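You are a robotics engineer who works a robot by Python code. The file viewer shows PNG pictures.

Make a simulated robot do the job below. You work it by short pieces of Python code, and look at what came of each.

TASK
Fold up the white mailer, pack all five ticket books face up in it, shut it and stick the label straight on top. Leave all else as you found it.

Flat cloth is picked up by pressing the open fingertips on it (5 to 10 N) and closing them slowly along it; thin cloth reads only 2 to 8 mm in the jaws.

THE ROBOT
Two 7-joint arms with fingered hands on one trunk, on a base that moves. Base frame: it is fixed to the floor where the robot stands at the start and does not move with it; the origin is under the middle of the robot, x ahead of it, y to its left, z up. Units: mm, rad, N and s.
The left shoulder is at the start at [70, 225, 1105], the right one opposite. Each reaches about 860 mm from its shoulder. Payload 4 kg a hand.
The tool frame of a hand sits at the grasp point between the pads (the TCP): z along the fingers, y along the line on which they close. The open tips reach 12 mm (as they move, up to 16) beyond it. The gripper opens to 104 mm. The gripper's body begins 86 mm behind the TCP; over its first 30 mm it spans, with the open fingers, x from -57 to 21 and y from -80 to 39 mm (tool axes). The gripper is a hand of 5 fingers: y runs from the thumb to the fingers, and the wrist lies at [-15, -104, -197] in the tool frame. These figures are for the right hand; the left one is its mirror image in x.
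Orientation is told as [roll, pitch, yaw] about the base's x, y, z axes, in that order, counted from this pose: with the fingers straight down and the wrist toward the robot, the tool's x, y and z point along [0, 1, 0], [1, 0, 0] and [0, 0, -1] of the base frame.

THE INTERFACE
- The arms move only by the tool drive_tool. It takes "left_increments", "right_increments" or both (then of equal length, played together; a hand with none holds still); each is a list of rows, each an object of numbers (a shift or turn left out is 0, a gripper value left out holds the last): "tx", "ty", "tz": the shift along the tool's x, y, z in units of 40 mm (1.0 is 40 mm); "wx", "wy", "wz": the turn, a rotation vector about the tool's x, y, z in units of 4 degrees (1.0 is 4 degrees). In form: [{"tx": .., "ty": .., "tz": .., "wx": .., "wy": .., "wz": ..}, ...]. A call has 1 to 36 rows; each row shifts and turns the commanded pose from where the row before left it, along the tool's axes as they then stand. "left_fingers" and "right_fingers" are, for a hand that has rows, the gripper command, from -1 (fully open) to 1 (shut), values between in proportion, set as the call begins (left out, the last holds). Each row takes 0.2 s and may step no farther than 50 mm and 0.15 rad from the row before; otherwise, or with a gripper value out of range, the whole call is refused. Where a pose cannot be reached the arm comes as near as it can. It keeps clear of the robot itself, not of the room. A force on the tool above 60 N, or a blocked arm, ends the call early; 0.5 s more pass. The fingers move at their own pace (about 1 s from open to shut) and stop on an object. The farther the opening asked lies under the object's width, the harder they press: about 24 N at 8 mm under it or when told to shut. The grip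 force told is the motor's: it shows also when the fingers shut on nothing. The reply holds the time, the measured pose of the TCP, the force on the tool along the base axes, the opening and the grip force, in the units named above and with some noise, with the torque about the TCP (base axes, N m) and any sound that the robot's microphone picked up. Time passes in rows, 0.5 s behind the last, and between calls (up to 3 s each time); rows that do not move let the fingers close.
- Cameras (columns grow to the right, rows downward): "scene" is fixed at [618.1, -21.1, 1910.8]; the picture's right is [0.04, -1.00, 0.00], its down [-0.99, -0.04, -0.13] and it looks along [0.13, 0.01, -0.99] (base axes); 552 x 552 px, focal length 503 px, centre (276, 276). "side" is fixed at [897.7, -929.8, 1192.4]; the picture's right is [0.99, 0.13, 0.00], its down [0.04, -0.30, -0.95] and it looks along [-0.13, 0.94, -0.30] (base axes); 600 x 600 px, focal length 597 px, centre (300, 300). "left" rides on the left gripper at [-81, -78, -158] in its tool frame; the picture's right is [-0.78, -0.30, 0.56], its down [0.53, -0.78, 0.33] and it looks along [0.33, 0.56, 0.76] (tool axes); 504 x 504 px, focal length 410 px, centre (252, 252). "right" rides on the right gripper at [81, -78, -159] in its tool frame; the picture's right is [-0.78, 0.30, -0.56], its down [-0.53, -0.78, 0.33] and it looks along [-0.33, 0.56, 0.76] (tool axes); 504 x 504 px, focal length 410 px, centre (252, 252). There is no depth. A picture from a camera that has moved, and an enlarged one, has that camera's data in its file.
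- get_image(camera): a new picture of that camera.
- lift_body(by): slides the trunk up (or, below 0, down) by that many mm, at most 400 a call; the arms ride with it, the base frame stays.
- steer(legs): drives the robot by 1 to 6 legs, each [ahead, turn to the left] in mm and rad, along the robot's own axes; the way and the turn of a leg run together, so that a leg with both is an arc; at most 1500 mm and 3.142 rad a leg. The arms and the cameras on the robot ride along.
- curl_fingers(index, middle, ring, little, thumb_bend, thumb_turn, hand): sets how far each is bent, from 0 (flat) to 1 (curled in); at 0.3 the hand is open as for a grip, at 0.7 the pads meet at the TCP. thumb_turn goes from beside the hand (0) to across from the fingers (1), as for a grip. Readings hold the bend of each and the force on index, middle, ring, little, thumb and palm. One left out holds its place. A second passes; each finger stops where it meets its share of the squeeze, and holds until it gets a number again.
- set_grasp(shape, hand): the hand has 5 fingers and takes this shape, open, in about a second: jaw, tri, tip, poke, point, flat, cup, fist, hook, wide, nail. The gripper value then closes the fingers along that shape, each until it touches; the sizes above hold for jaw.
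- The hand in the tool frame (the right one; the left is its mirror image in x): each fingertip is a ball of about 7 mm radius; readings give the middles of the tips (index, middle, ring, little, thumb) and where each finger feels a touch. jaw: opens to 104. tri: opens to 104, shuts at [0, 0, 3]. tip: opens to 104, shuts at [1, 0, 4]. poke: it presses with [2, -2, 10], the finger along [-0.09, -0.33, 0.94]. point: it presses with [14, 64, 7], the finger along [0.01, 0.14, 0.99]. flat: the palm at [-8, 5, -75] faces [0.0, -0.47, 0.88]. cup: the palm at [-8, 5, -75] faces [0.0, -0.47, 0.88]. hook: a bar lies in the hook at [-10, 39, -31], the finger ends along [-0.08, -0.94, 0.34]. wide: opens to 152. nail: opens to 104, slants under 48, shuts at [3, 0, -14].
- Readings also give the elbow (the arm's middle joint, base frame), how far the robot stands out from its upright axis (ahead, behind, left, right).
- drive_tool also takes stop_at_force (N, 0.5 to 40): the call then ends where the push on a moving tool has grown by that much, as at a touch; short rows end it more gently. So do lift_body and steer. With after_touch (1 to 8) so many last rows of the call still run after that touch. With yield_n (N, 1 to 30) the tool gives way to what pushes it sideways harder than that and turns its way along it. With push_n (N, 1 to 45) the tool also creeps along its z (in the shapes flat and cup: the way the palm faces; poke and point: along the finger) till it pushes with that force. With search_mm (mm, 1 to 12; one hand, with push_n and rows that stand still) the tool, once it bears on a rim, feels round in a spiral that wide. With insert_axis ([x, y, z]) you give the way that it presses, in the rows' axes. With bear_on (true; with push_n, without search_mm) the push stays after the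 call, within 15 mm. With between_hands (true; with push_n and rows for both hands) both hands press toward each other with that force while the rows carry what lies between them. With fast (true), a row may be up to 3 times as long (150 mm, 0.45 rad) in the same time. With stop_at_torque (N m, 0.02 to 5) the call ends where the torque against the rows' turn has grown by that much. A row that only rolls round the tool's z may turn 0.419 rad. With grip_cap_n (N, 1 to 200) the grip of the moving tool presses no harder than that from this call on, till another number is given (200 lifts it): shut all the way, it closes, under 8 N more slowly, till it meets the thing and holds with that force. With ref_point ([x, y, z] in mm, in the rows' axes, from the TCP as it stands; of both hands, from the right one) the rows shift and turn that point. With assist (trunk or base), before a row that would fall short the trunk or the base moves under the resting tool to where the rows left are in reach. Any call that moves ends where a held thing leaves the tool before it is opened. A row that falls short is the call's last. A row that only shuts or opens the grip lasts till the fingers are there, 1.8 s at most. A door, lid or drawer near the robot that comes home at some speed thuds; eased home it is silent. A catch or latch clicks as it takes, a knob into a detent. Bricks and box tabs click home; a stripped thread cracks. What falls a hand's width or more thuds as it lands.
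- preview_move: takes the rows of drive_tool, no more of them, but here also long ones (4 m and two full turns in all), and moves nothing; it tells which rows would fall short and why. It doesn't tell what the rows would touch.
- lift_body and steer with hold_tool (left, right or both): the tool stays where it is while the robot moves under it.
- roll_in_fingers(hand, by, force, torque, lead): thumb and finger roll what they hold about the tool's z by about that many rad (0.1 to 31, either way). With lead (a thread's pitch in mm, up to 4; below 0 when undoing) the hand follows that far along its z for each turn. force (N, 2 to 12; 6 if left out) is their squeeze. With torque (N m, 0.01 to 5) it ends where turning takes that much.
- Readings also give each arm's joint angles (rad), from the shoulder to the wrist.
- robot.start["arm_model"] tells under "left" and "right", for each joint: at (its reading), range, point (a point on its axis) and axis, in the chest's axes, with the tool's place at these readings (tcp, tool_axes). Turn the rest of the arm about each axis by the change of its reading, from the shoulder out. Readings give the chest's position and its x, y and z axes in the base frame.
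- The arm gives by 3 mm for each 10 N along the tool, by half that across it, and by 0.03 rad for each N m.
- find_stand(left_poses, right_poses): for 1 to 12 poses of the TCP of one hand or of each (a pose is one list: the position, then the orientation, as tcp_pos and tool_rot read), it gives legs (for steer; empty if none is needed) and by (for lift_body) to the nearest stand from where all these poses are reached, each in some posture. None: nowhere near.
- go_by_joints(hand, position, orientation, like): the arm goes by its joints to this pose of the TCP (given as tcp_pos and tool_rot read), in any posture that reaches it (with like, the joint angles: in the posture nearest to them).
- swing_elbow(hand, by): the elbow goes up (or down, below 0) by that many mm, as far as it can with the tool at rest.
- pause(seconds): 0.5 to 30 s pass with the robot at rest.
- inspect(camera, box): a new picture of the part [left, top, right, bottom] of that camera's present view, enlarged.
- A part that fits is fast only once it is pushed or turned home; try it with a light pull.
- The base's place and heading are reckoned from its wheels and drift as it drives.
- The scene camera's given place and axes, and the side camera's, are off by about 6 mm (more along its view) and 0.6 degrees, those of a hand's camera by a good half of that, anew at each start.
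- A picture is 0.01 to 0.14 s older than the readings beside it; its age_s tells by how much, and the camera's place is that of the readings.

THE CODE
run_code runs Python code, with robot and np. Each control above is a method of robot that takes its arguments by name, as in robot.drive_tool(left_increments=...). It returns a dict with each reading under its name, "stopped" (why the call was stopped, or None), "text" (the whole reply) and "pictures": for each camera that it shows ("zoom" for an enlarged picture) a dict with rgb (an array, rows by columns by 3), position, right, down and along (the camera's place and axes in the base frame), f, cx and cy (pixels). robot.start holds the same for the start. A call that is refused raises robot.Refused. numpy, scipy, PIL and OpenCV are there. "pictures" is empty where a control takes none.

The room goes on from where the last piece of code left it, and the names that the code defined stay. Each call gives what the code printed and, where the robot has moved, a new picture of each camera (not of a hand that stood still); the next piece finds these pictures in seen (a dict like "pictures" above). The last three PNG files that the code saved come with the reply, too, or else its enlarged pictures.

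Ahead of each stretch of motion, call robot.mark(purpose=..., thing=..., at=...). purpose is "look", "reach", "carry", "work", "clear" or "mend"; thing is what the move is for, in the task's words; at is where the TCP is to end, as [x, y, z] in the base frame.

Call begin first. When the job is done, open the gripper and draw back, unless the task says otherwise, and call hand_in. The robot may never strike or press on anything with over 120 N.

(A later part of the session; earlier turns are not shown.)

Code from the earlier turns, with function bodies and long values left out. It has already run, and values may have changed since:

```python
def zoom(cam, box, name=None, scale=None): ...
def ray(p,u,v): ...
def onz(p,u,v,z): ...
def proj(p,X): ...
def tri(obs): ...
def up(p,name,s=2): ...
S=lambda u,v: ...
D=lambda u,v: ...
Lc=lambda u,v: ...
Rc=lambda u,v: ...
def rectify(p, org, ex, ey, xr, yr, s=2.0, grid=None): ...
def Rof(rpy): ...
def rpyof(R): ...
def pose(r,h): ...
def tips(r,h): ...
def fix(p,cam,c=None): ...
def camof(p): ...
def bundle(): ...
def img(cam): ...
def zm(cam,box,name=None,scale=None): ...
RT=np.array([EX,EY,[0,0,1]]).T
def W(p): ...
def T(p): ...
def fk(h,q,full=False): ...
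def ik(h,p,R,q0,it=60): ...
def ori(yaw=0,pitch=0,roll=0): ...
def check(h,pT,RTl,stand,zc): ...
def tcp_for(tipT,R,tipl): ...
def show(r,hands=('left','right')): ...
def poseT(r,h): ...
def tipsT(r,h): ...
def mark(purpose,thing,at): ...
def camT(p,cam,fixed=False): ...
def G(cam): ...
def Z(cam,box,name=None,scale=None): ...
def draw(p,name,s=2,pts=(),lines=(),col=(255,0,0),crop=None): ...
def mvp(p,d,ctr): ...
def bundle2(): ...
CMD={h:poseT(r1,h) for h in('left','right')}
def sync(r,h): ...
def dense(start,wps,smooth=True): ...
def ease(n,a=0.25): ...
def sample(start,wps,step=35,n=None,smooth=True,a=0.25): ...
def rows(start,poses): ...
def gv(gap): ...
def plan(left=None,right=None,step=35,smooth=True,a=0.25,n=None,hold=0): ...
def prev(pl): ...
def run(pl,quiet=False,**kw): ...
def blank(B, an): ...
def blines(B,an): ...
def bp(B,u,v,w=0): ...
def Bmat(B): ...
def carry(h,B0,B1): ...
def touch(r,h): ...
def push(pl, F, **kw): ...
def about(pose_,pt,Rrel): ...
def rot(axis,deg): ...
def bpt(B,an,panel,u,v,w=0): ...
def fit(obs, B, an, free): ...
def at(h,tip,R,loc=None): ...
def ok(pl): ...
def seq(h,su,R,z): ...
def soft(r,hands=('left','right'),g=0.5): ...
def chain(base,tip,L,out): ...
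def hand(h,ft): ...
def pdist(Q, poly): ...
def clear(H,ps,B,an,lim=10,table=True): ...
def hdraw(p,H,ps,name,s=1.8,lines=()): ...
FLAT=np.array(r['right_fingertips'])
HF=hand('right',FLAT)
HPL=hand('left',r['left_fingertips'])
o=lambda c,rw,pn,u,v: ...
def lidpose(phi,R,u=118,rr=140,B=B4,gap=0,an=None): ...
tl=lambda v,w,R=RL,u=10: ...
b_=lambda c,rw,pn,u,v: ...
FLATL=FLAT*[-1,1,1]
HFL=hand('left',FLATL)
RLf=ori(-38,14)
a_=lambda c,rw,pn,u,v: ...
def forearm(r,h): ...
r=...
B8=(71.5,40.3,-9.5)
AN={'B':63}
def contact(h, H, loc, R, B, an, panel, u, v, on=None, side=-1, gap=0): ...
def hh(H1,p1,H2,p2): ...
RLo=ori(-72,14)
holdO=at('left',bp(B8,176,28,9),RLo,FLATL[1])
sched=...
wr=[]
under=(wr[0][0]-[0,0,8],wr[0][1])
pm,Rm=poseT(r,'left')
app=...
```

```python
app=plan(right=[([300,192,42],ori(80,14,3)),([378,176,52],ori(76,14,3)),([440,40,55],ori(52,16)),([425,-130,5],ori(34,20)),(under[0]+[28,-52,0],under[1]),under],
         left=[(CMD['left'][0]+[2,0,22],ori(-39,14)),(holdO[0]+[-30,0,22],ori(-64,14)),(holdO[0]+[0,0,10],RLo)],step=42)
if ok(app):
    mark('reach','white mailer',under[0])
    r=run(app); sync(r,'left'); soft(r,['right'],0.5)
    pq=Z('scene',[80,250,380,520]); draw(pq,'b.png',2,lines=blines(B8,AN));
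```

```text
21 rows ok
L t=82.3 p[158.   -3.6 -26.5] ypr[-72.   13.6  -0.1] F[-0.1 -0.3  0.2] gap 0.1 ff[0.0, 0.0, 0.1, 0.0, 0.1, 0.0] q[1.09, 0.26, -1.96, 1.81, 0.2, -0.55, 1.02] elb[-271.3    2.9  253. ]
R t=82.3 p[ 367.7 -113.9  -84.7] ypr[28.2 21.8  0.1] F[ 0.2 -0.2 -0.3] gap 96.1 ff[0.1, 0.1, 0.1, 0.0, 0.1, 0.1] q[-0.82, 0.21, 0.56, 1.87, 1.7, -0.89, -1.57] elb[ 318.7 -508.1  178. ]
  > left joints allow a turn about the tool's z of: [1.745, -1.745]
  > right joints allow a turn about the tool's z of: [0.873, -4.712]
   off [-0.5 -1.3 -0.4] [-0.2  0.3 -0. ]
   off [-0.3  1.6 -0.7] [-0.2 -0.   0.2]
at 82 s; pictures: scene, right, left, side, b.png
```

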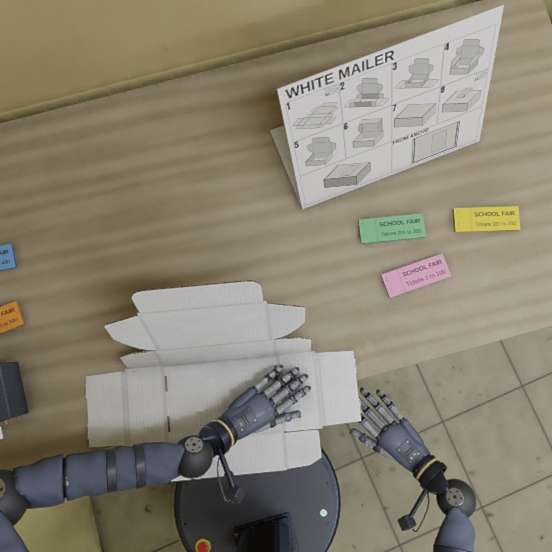

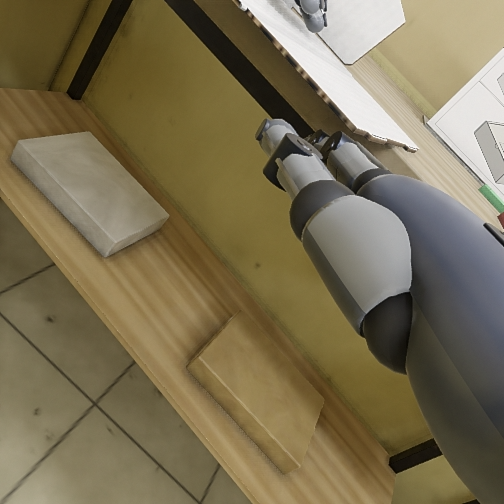

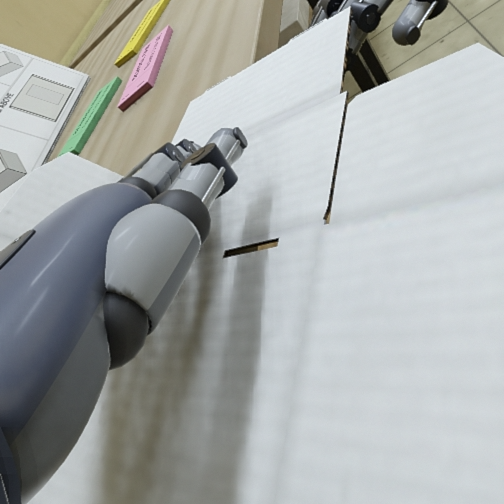

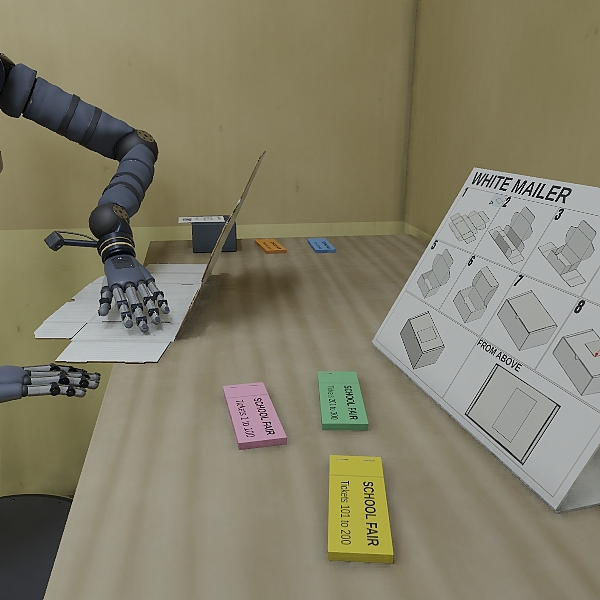

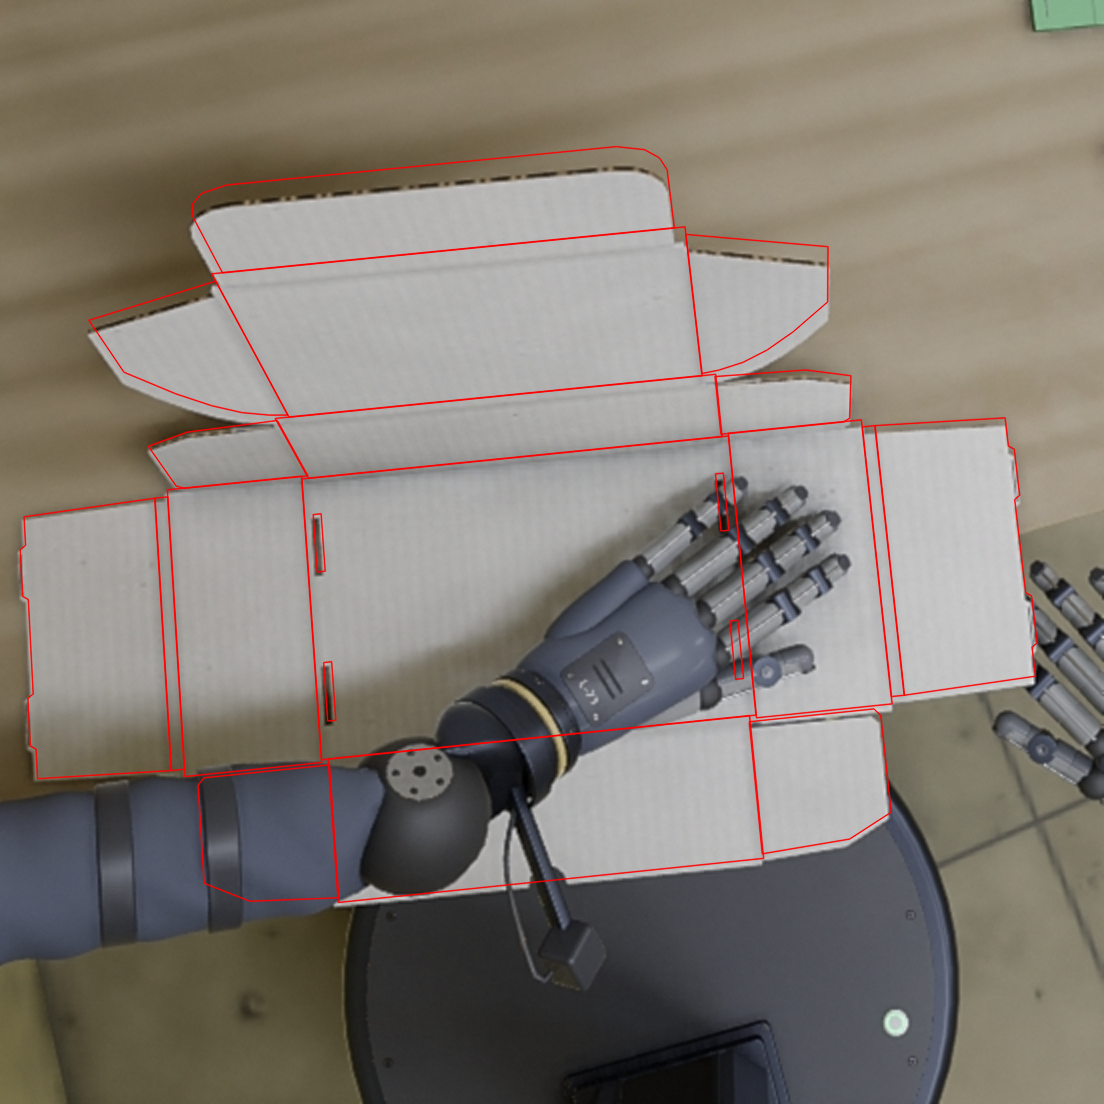

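```python
B8=(71.0,38.2,-9.8); AN={'B':66}
holdO=at('left',bp(B8,174,28,9),RLo,FLATL[1])
wr=[contact('right',HF,FLAT[0],R,B8,dict(AN,iR=psi),'iR',u,v) for psi,R,u,v in sched]
plr=plan(right=wr,step=15,hold=2)['right']
pll=plan(left=[(holdO[0]-[0,0,10],RLo)],n=4,a=0)['left']
pl={'right':[CMD['right']]*3+plr}; pl['left']=pll+[pll[-1]]*(len(pl['right'])-4)
if ok(pl):
    mark('work','white mailer',wr[-1][0])
    r=run(pl); touch(r,'right')
    pd=Z('side',[20,220,220,420]); draw(pd,'a.png',1.8,lines=blines(B8,dict(AN,iR=143)))
    pq=Z('scene',[200,320,400,520]); draw(pq,'b.png',1.8,lines=blines(B8,dict(AN,iR=143)));
```

```text
20 rows ok
R t=86.7 p[314.4 -46.8  18.5] ypr[55.7  5.1 -0.3] F[ 0.4 -0.8  0.4] gap 96.1 ff[0.0, 1.3, 0.1, 0.0, 0.1, 0.0] q[-0.64, 0.76, 0.34, 2.2, 1.35, -1.09, -0.89] elb[ 475.2 -411.8  211.1]
L t=86.7 p[155.7  -5.  -40.8] ypr[-72.1  16.1   0.2] F[-1.6 -0.7  8.9] gap 96.1 ff[3.0, 4.1, 1.5, 0.1, 0.0, 0.0] q[1.01, 0.29, -1.93, 1.78, 0.1, -0.51, 1.01] elb[-283.5  -13.2  230.2]
  > left joints allow a turn about the tool's z of: [1.745, -1.745]
  > right joints allow a turn about the tool's z of: [1.571, -3.316]
   off [ 1.3 -0.4 -0.2] [ 0.3 -0.1 -0.3]
   off [-0.4 -0.   5.3] [ 0.8 -1.9 -0. ]
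  touch [None, [2.8, 7.3, 2.7], None, None, None] tips [[11.2, 96.2, -25.1], [-9.9, 106.1, -20.6], [-32.7, 96.7, -24.3], [-55.4, 74.6, -37.2], [41.3, 56.8, -47.6]]
at 87 s; pictures: scene, right, left, side, a.png, b.png
```

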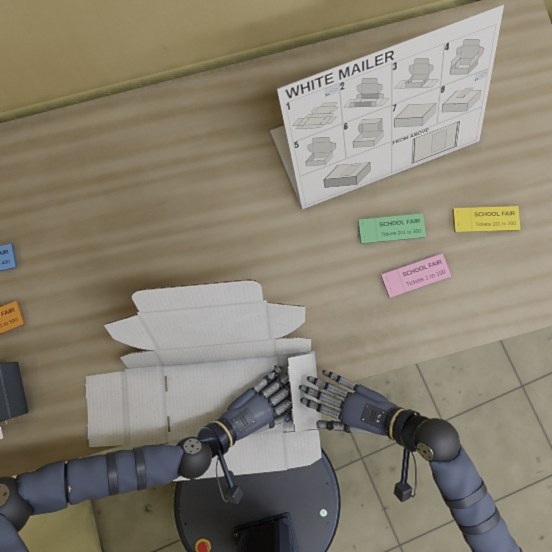

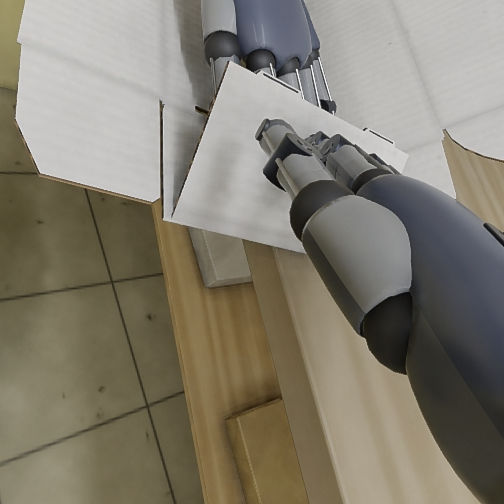

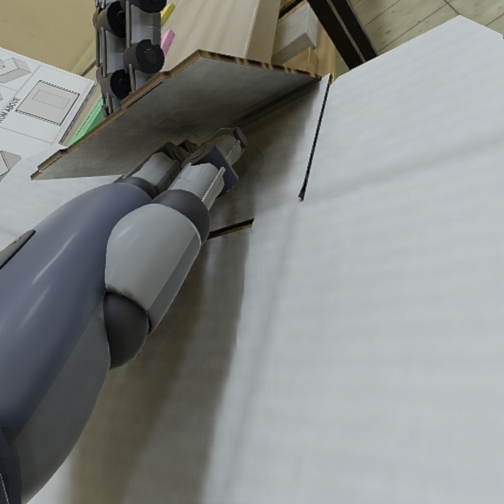

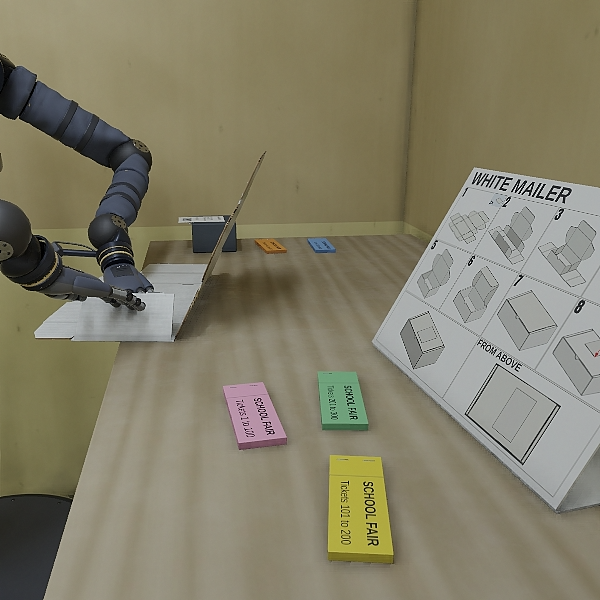

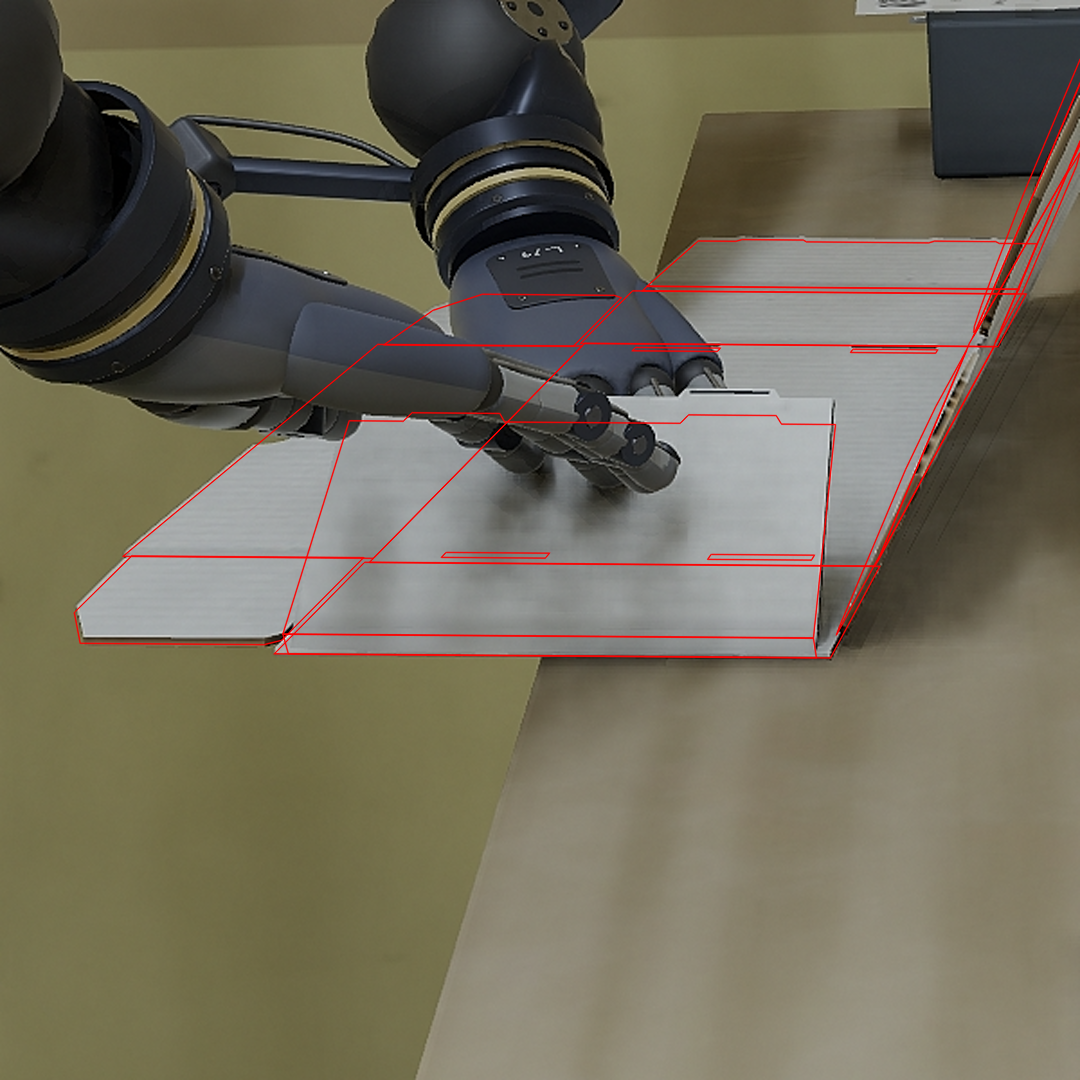

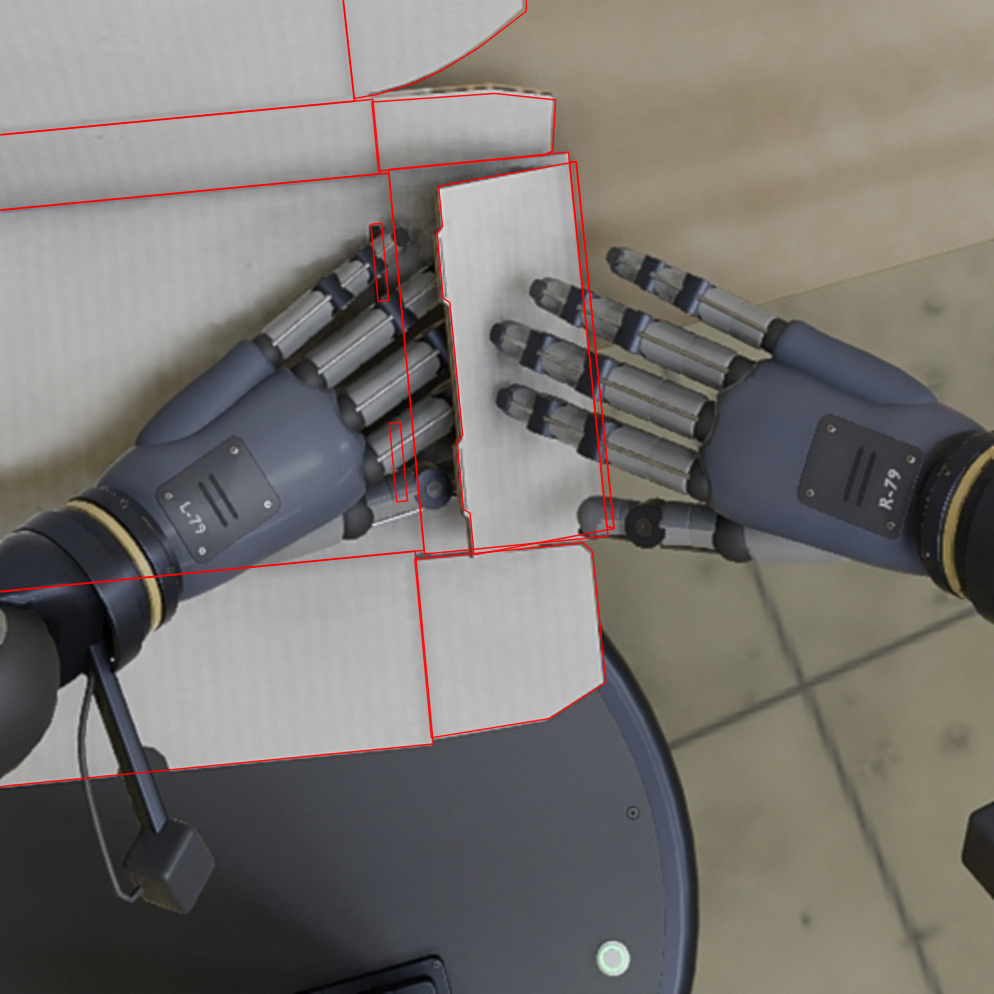

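```python
RLp=ori(-100,0); holdP=lambda B,u,v,w=9,R=RLp:at('left',bp(B,u,v,w),R)
fwl=RLo@np.array([0,0.87,0.5]);fwl[2]=0;fwl/=np.linalg.norm(fwl)
p0=CMD['left'][0]
hov=holdP(B8,15,6,32)
pll=[(p0+[0,0,11]-fwl*4,RLo),(p0+[0,0,15]-fwl*26,RLo),(p0+[0,0,20]-fwl*58,RLo)]
pll+=sample(pll[-1],[(hov[0]+[20,-25,-15],ori(-86,8)),hov],step=34,a=0.15)
wr=[contact('right',HF,FLAT[0],R,B8,dict(AN,iR=psi),'iR',u,v) for psi,R,u,v in[(160,ori(56,5,0),260,-10),(184,ori(56,5,0),258,-8)]]
plr=[CMD['right']]*2+plan(right=wr,n=5,a=0.3)['right']
n=max(len(pll),len(plr)+2); pl={'left':pll+[pll[-1]]*(n-len(pll)),'right':plr+[plr[-1]]*(n-len(plr))}
for a,b in zip(pl['left'],pl['right']): print(clear(HFL,a,B8,dict(AN,iR=145),12)[:3],hh(HFL,a,HF,b))
print(clear(HPL,holdP(B8,15,6),B8,dict(AN,F=135),15))
if ok(pl):
    mark('work','white mailer',wr[-1][0])
    r=run(pl); touch(r,'right'); soft(r,['left'],0.5)
    r=robot.set_grasp(shape='point',hand='left'); soft(r,['left'],0.4); show(r,['right'])
    pq=Z('scene',[80,250,380,520]); draw(pq,'b.png',2,lines=blines(B8,dict(AN,iR=180)));
```

```text
[(0.5, 'oR', 'M3', [170, 26, 9]), (3.5, 'table', 'M3'), (5.4, 'iR', 'I3', [232, 1, 13])] (15, 'M2', 'M3')
[(4.5, 'oR', 'M3', [151, 16, 13]), (7.5, 'table', 'M3'), (9.0, 'bot', 'R3', [131, 30, 14])] (21, 'M3', 'M3')
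[(9.5, 'bot', 'M3', [123, 1, 18]), (9.5, 'oR', 'M3', [123, 1, 18])] (31, 'M3', 'M3')
[] (32, 'M3', 'M3')
[] (46, 'M3', 'M3')
[] (61, 'M3', 'M3')
[] (72, 'M3', 'M3')
[] (77, 'M3', 'M3')
[] (80, 'M3', 'M3')
[(-1.6, 'bot', 'I3', [15, 5, 6]), (1.4, 'table', 'I3')]
9 rows ok
L t=89.1 p[26.4 68.1 31.1] ypr[-100.     0.4   -0.1] F[ 1.2  0.  -0.2] gap 96.1 ff[0.0, 0.1, 0.0, 0.1, 0.1, 0.0] q[1.83, 0.16, -2.55, 1.73, 0.17, 0.25, 1.28] elb[-244.7   39.6  475. ]
R t=89.1 p[297.1 -36.3 -15.9] ypr[55.8  4.9 -0.3] F[-0.3 -0.3  0.7] gap 96.1 ff[0.0, 0.1, 0.1, 0.0, 0.1, 0.0] q[-0.56, 0.73, 0.19, 2.13, 1.26, -1.03, -0.9] elb[ 462.5 -400.1  194.1]
  > left joints allow a turn about the tool's z of: [2.269, -3.142]
  > right joints allow a turn about the tool's z of: [1.396, -3.84]
   off [-1.8  2.2 -0.7] [-0.1 -0.4 -0. ]
   off [0.5 1.1 0.1] [ 0.2 -0.2 -0.2]
  touch [None, None, None, None, None] tips [[10.9, 96.4, -23.5], [-10.4, 106.3, -20.0], [-32.7, 96.7, -24.3], [-55.4, 74.6, -37.2], [41.3, 56.8, -47.6]]
R t=90.1 p[297.2 -36.3 -15.8] ypr[55.8  4.9 -0.3] F[-0.4  0.2  0.2] gap 96.1 ff[0.0, 0.1, 0.1, 0.1, 0.0, 0.0] q[-0.56, 0.73, 0.19, 2.13, 1.26, -1.04, -0.9] elb[ 462.8 -397.6  194.2]
at 90 s; pictures: scene, right, left, side, b.png
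```

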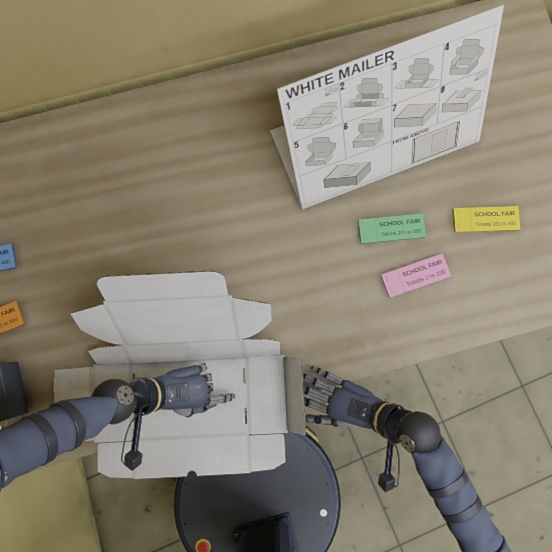

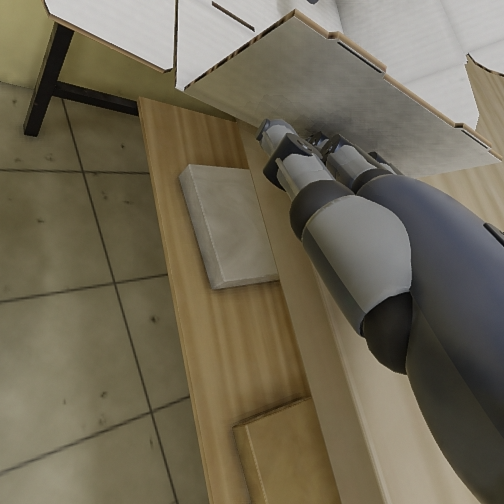

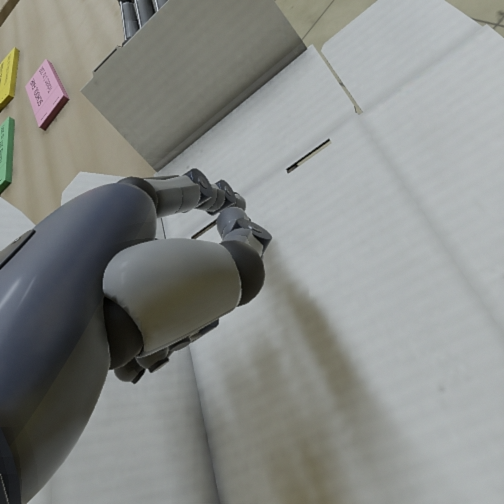

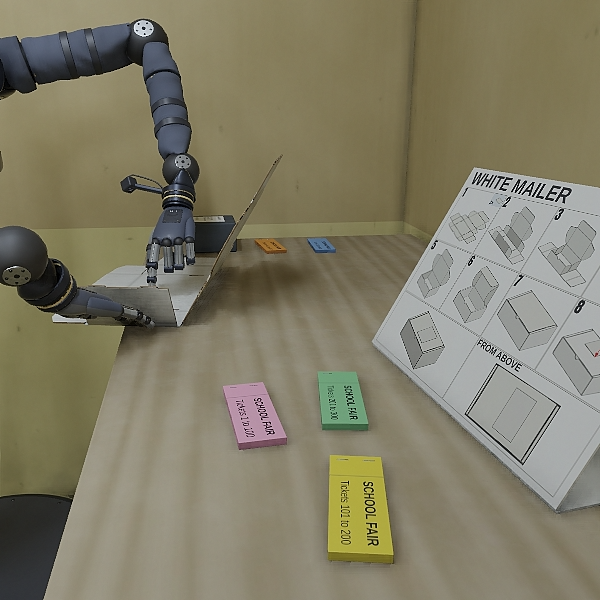

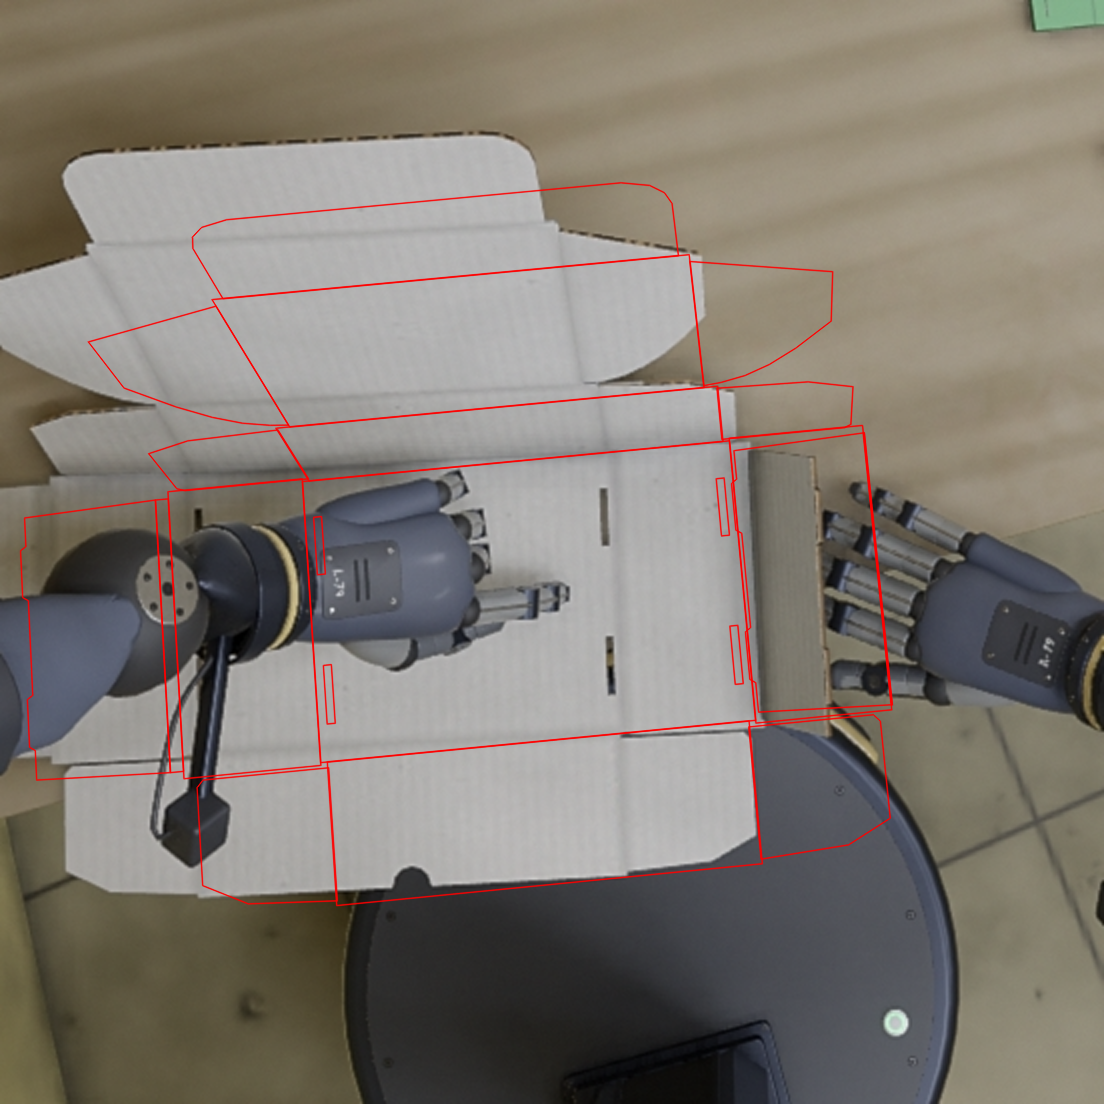

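```python
a_=lambda c,rw,pn,u,v:(pq,c/2,rw/2,pn,u,v,1.5)
B9,AN=fit([a_(604,517,'bot',114.4,41),a_(611,665,'bot',114.4,-41),a_(702,255,'wR',178,275),a_(735,393,'eBR',191,137),a_(31,429,'eBL',-191,137),a_(87,245,'lid',-110.7,305.8),a_(557,224,'lid',110.7,305.8),a_(758,835,'eFR',191,-137),a_(66,871,'eFL',-191,-137),a_(812,458,'iR',279.6,72),a_(829,736,'iR',279.6,-72)],(0,50,-13),{'B':64,'iR':65},['X','Y','yaw','B','iR'])
B9=B9[:3]
RLp=ori(-103,0); hp=holdP(B9,40,6,6.0,RLp)
print(clear(HPL,holdP(B9,40,6,8,RLp),B9,dict(AN,F=135),15))
sched=[(0,ori(42,22,0),72,-134),(20,ori(42,22,0),72,-136),(45,ori(42,20,0),72,-138),(70,ori(42,16,0),72,-138),(95,ori(44,10,0),72,-138),(118,ori(48,6,0),74,-138),(136,ori(50,3,0),76,-138)]
wr=[]
for phi,R,u,v in sched:
    an=dict(AN,F=phi);ps=contact('right',HF,FLAT[1],R,B9,an,'F',u,v,on=['F','eFR']);wr.append(ps)
    print(phi,ps[0],clear(HF,ps,B9,an,12),hh(HF,ps,HPL,hp),check('right',*ps,(15,-355,0),1255)[:24])
under=(wr[0][0]-[0,0,9],wr[0][1])
app=plan(right=[([325,-80,5],ori(52,10)),([280,-185,-25],ori(46,18)),(under[0]+[45,-45,-2],under[1]),under],left=[holdP(B9,44,6,22,RLp),hp],step=40)
for a,b in zip(app['right'],app['left']): print(a[0],clear(HF,a,B9,AN,15)[:2],'|',clear(HPL,b,B9,AN,12)[:2])
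ok(app)
```

```text
fit {'X': 4.5, 'Y': 56.1, 'yaw': -12.4, 'B': 60.0, 'iR': 68.2} res mm [0.7 0.1 1.1 0.7 0.3 0.8 0.6 1.1 0.3 1.4 0.5]
[(-2.6, 'bot', 'I3', [40, 5, 5]), (0.4, 'table', 'I3')]
0 [  99.7 -166.1  -80.6] [(-0.0, 'eFR', 'L1', [165, -153, -8]), (2.5, 'F', 'M1', [108, -161, -10])] (129, 'R3', 'I3') err 0 0.00 margin 0.37 q
20 [  98.6 -170.9  -54.7] [(-0.0, 'eFR', 'L1', [154, -149, -9]), (4.6, 'F', 'R2', [120, -148, -14])] (131, 'R3', 'I3') err 0 0.00 margin 0.28 q
45 [ 100.7 -169.1  -26.2] [(0.0, 'eFR', 'L3', [128, -131, -8]), (4.9, 'F', 'L3', [128, -131, -8])] (130, 'R3', 'I3') err 0 0.00 margin 0.16 q
70 [ 106.2 -157.5    1.5] [(0.0, 'eFR', 'L3', [127, -140, -8]), (4.6, 'F', 'L3', [127, -140, -8])] (120, 'R3', 'I2') err 0 0.00 margin 0.03 q
95 [ 117.5 -134.3   25.8] [(-0.0, 'eFR', 'L3', [126, -151, -7]), (3.5, 'F', 'L3', [126, -151, -7])] (100, 'M3', 'I1') err 39 0.08 margin 0.00 
118 [ 133.4 -101.7   32.6] [(0.0, 'F', 'R3', [94, -147, -8]), (3.1, 'eFR', 'L3', [126, -160, -6])] (75, 'M3', 'I1') err 31 0.06 margin 0.00 
136 [143.6 -80.2  29. ] [(-0.0, 'F', 'R3', [96, -151, -8]), (10.0, 'eFR', 'L3', [126, -166, -10])] (58, 'M3', 'I2') err 5 0.01 margin 0.00 q
[307.4 -47.8  -8.1] [(5.4, 'iR', 'I3', [234, -11, -13])] | []
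[321.6 -66.7   2.5] [] | []
[323.4 -96.6   3.8] [] | []
[ 312.9 -133.6   -3.5] [] | []
[ 296.2 -167.5  -14.7] [] | []
[ 277.7 -186.2  -26.4] [] | []
[ 252.5 -195.6  -42.6] [] | []
[ 219.9 -203.2  -62.8] [(4.8, 'eFR', 'M3', [193, -146, -9])] | []
[ 184.9 -208.4  -80.9] [] | [(10.8, 'bot', 'I3', [44, 5, 19])]
[ 152.6 -211.   -91. ] [] | [(7.1, 'bot', 'I3', [42, 5, 15]), (10.1, 'table', 'I3')]
[ 126.1 -201.5  -91.5] [] | [(1.9, 'bot', 'I3', [41, 5, 10]), (4.9, 'table', 'I3')]
[ 109.  -179.9  -90.7] [(11.7, 'eFR', 'L1', [166, -154, -20])] | [(-2.2, 'bot', 'I3', [41, 5, 6]), (0.8, 'table', 'I3')]
[  99.7 -166.1  -89.6] [(8.5, 'eFR', 'L1', [165, -153, -17]), (10.5, 'F', 'M1', [113, -165, -17])] | [(-4.6, 'bot', 'I3', [40, 5, 3]), (-1.6, 'table', 'I3')]
13 rows ok
at 90 s; pictures: scene, side
```

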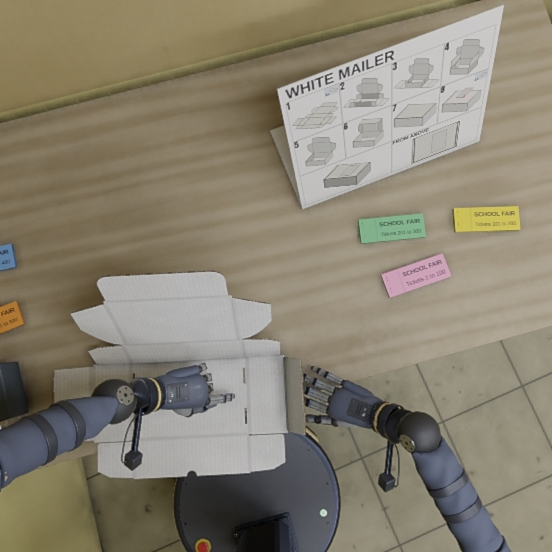

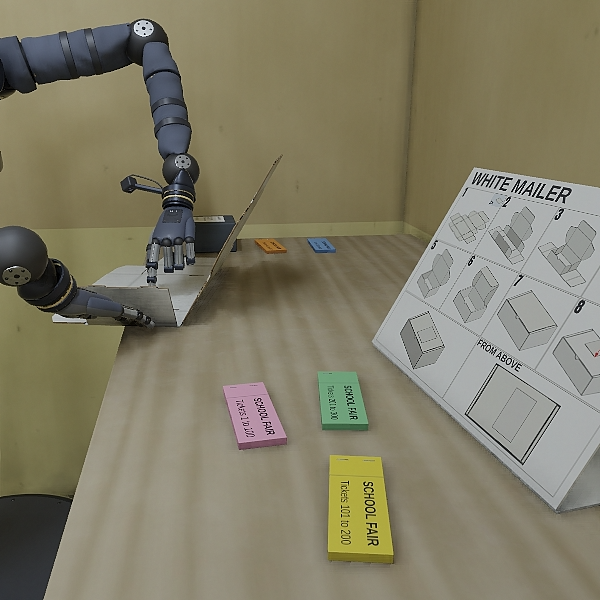

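```python
sched=[(0,ori(44,24,18),56,-132),(20,ori(44,24,18),56,-134),(45,ori(44,24,16),56,-136),(70,ori(44,23,12),56,-134),(95,ori(46,22,6),56,-132),(118,ori(48,20,0),58,-132),(136,ori(50,18,-4),60,-132)]
wr=[]
for phi,R,u,v in sched:
    an=dict(AN,F=phi);ps=contact('right',HF,FLAT[1],R,B9,an,'F',u,v,on=['F','eFR']);wr.append(ps)
    print(phi,ps[0],clear(HF,ps,B9,an,12),hh(HF,ps,HPL,hp),check('right',*ps,(15,-355,0),1255)[:24])
under=(wr[0][0]-[0,0,9],wr[0][1])
hp=holdP(B9,40,8,5.0,RLp)
app=plan(right=[([330,-80,5],ori(52,10)),([290,-190,-30],ori(47,19,8)),(under[0]+[85,-42,-8],under[1]),under],left=[holdP(B9,44,8,22,RLp),hp],step=40)
for a,b in zip(app['right'],app['left']): print(a[0],clear(HF,a,B9,AN,15)[:2])
full={'right':app['right']+sample(app['right'][-1],wr,16)};full['left']=app['left']+[app['left'][-1]]*(len(full['right'])-len(app['left']))
ok(full)
```

```text
0 [  82.9 -162.4  -81. ] [(-0.0, 'F', 'M1', [117, -158, -9]), (1.2, 'eFR', 'M1', [117, -158, -9])] (120, 'R3', 'I3') err 0 0.00 margin 0.46 q
20 [  82.2 -165.6  -49.6] [(-0.0, 'F', 'M1', [104, -158, -9]), (1.3, 'eFR', 'R1', [140, -152, -11])] (119, 'R3', 'I3') err 0 0.00 margin 0.34 q
45 [  83.4 -160.4  -27. ] [(-0.0, 'F', 'L3', [109, -114, -7]), (0.9, 'eFR', 'L3', [115, -118, -8])] (116, 'R3', 'I3') err 0 0.00 margin 0.25 q
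70 [  86.8 -150.2  -11.6] [(-0.0, 'F', 'L3', [110, -122, -7]), (2.6, 'eFR', 'L3', [116, -125, -10])] (109, 'R3', 'I2') err 0 0.00 margin 0.17 q
95 [  95.3 -128.1    0.9] [(0.0, 'F', 'L3', [110, -133, -8]), (3.1, 'eFR', 'L3', [110, -133, -8])] (94, 'R3', 'I2') err 0 0.00 margin 0.12 q
118 [108.3 -98.1   5.2] [(0.0, 'F', 'L3', [112, -146, -8]), (1.9, 'eFR', 'L3', [112, -146, -8])] (73, 'R3', 'I2') err 0 0.00 margin 0.10 q
136 [119.9 -73.6  -2.2] [(-0.0, 'F', 'R3', [81, -143, -8]), (1.5, 'eFR', 'L3', [113, -153, -8])] (52, 'M3', 'I2') err 0 0.00 margin 0.13 q
[308.1 -46.7  -8.5] [(6.0, 'iR', 'I3', [234, -10, -14])]
[324.2 -63.7   1.5] []
[329.4 -90.6   4.4] []
[ 322.2 -127.9   -2.4] []
[ 309.1 -164.9  -14.3] []
[ 293.2 -188.2  -27.5] []
[ 273.1 -194.8  -43.3] []
[ 243.9 -199.6  -65.1] []
[ 210.1 -202.8  -85.6] []
[ 176.4 -204.3  -97.3] []
[ 145.7 -200.4  -97.8] []
[ 116.1 -185.6  -96.2] []
[  95.1 -171.3  -92.9] [(14.8, 'F', 'M1', [124, -162, -23]), (14.9, 'eFR', 'M1', [131, -164, -21])]
[  82.9 -162.4  -90. ] [(8.4, 'F', 'M1', [123, -161, -17]), (8.9, 'eFR', 'M1', [123, -161, -17])]
27 rows ok
at 90 s; pictures: scene, side
```

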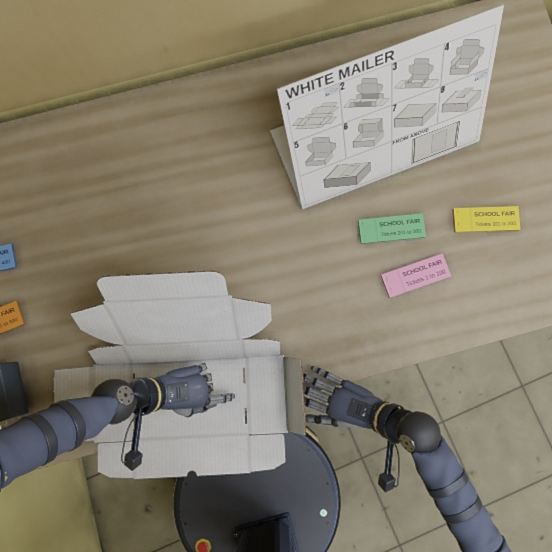

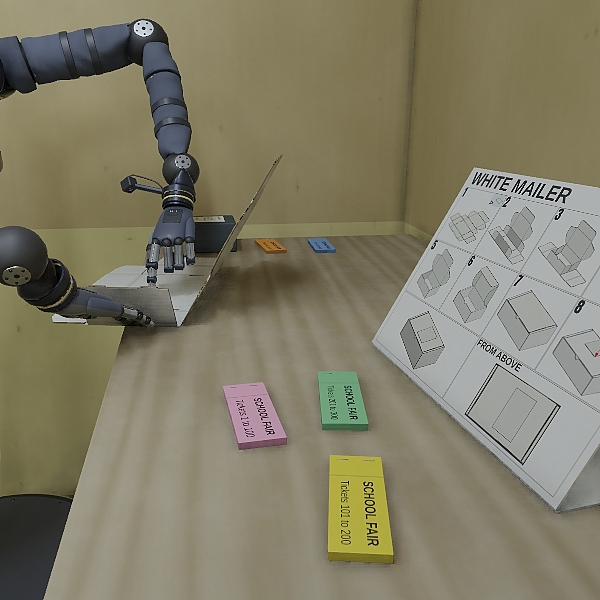

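```python
sched=[(0,ori(44,24,18),46,-132),(20,ori(44,24,18),46,-138),(45,ori(44,24,14),46,-146),(70,ori(44,23,10),46,-142),(95,ori(46,22,6),46,-135),(118,ori(48,20,0),48,-132),(135,ori(50,18,-4),50,-132)]
wr=[contact('right',HF,FLAT[1],R,B9,dict(AN,F=phi),'F',u,v,on=['F','eFR']) for phi,R,u,v in sched]
under=(wr[0][0]-[0,0,9],wr[0][1])
hp=holdP(B9,72,8,4.5,RLp)
for w,s_ in zip(wr,sched): print(clear(HF,w,B9,dict(AN,F=s_[0]),8),hh(HF,w,HPL,hp))
app=plan(right=[([330,-80,5],ori(52,10)),([290,-190,-30],ori(47,19,8)),(under[0]+[90,-42,-8],under[1]),under],left=[holdP(B9,74,8,20,RLp),hp],step=40)
full={'right':app['right']+sample(app['right'][-1],wr,15)};full['left']=app['left']+[app['left'][-1]]*(len(full['right'])-len(app['left']))
if ok(full):
    mark('reach','white mailer',under[0])
    r=run(app); touch(r,'left')
    if 8<(np.array(r['left_ft_force'])@RT)[2]<20:
        mark('work','white mailer',wr[-1][0])
        r=run(plan(right=wr,step=15,hold=2)); touch(r,'right'); show(r,['left'])
    pd=Z('side',[20,190,250,420]); draw(pd,'a.png',1.8,lines=blines(B9,dict(AN,F=135)))
    pq=Z('scene',[50,250,350,520]); draw(pq,'b.png',2,lines=blines(B9,dict(AN,F=135)));
```

```text
[(-0.0, 'F', 'M1', [113, -161, -8]), (2.6, 'eFR', 'M1', [113, -161, -8])] (113, 'L3', 'I3')
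[(-0.0, 'F', 'M2', [81, -155, -9]), (0.8, 'eFR', 'R1', [124, -153, -11])] (114, 'L3', 'I3')
[(-0.0, 'F', 'L3', [99, -125, -7]), (3.1, 'eFR', 'L2', [112, -134, -9])] (116, 'L3', 'I2')
[(0.0, 'F', 'L3', [100, -131, -8]), (6.3, 'eFR', 'L2', [112, -139, -13])] (104, 'R3', 'T3')
[(0.0, 'F', 'L3', [100, -136, -8])] (83, 'R3', 'I1')
[(0.0, 'F', 'L3', [102, -146, -8])] (56, 'R3', 'I1')
[(-0.0, 'F', 'R3', [71, -143, -8]), (7.6, 'eFR', 'L3', [109, -152, -13])] (34, 'R3', 'I1')
29 rows ok
L t=93.6 p[18.5 75.2  6.6] ypr[-103.3    0.9    0.1] F[-2.9 -0.1  7. ] gap 0.0 ff[7.5, 0.0, 0.1, 0.0, 0.1, 0.0] q[1.71, 0.23, -2.46, 1.64, -0.22, 0.32, 1.52] elb[-267.6   42.6  435.6]
R t=93.6 p[  71.3 -159.3  -91. ] ypr[43.8 24.  18. ] F[0.3 0.4 0.2] gap 96.1 ff[0.0, 0.0, 0.1, 0.1, 0.1, 0.0] q[-0.8, 0.22, -0.14, 2.01, 1.34, -0.74, -1.32] elb[ 309.1 -503.2  165.4]
  > left joints allow a turn about the tool's z of: [2.967, -3.316]
  > right joints allow a turn about the tool's z of: [0.698, -4.712]
   off [-0.8 -0.7  2.3] [-0.1 -0.8 -0.3]
   off [-1.8  0.9 -0.8] [ 0.  -0.  -0.2]
  touch [[-2.6, 3.0, 5.5], None, None, None, None] tips [[-14.3, 63.1, 0.1], [10.4, -7.9, -57.8], [24.9, -10.1, -62.7], [37.0, -10.1, -66.5], [-17.8, 30.7, -26.6]]
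at 94 s; pictures: scene, right, left, side, a.png, b.png
```

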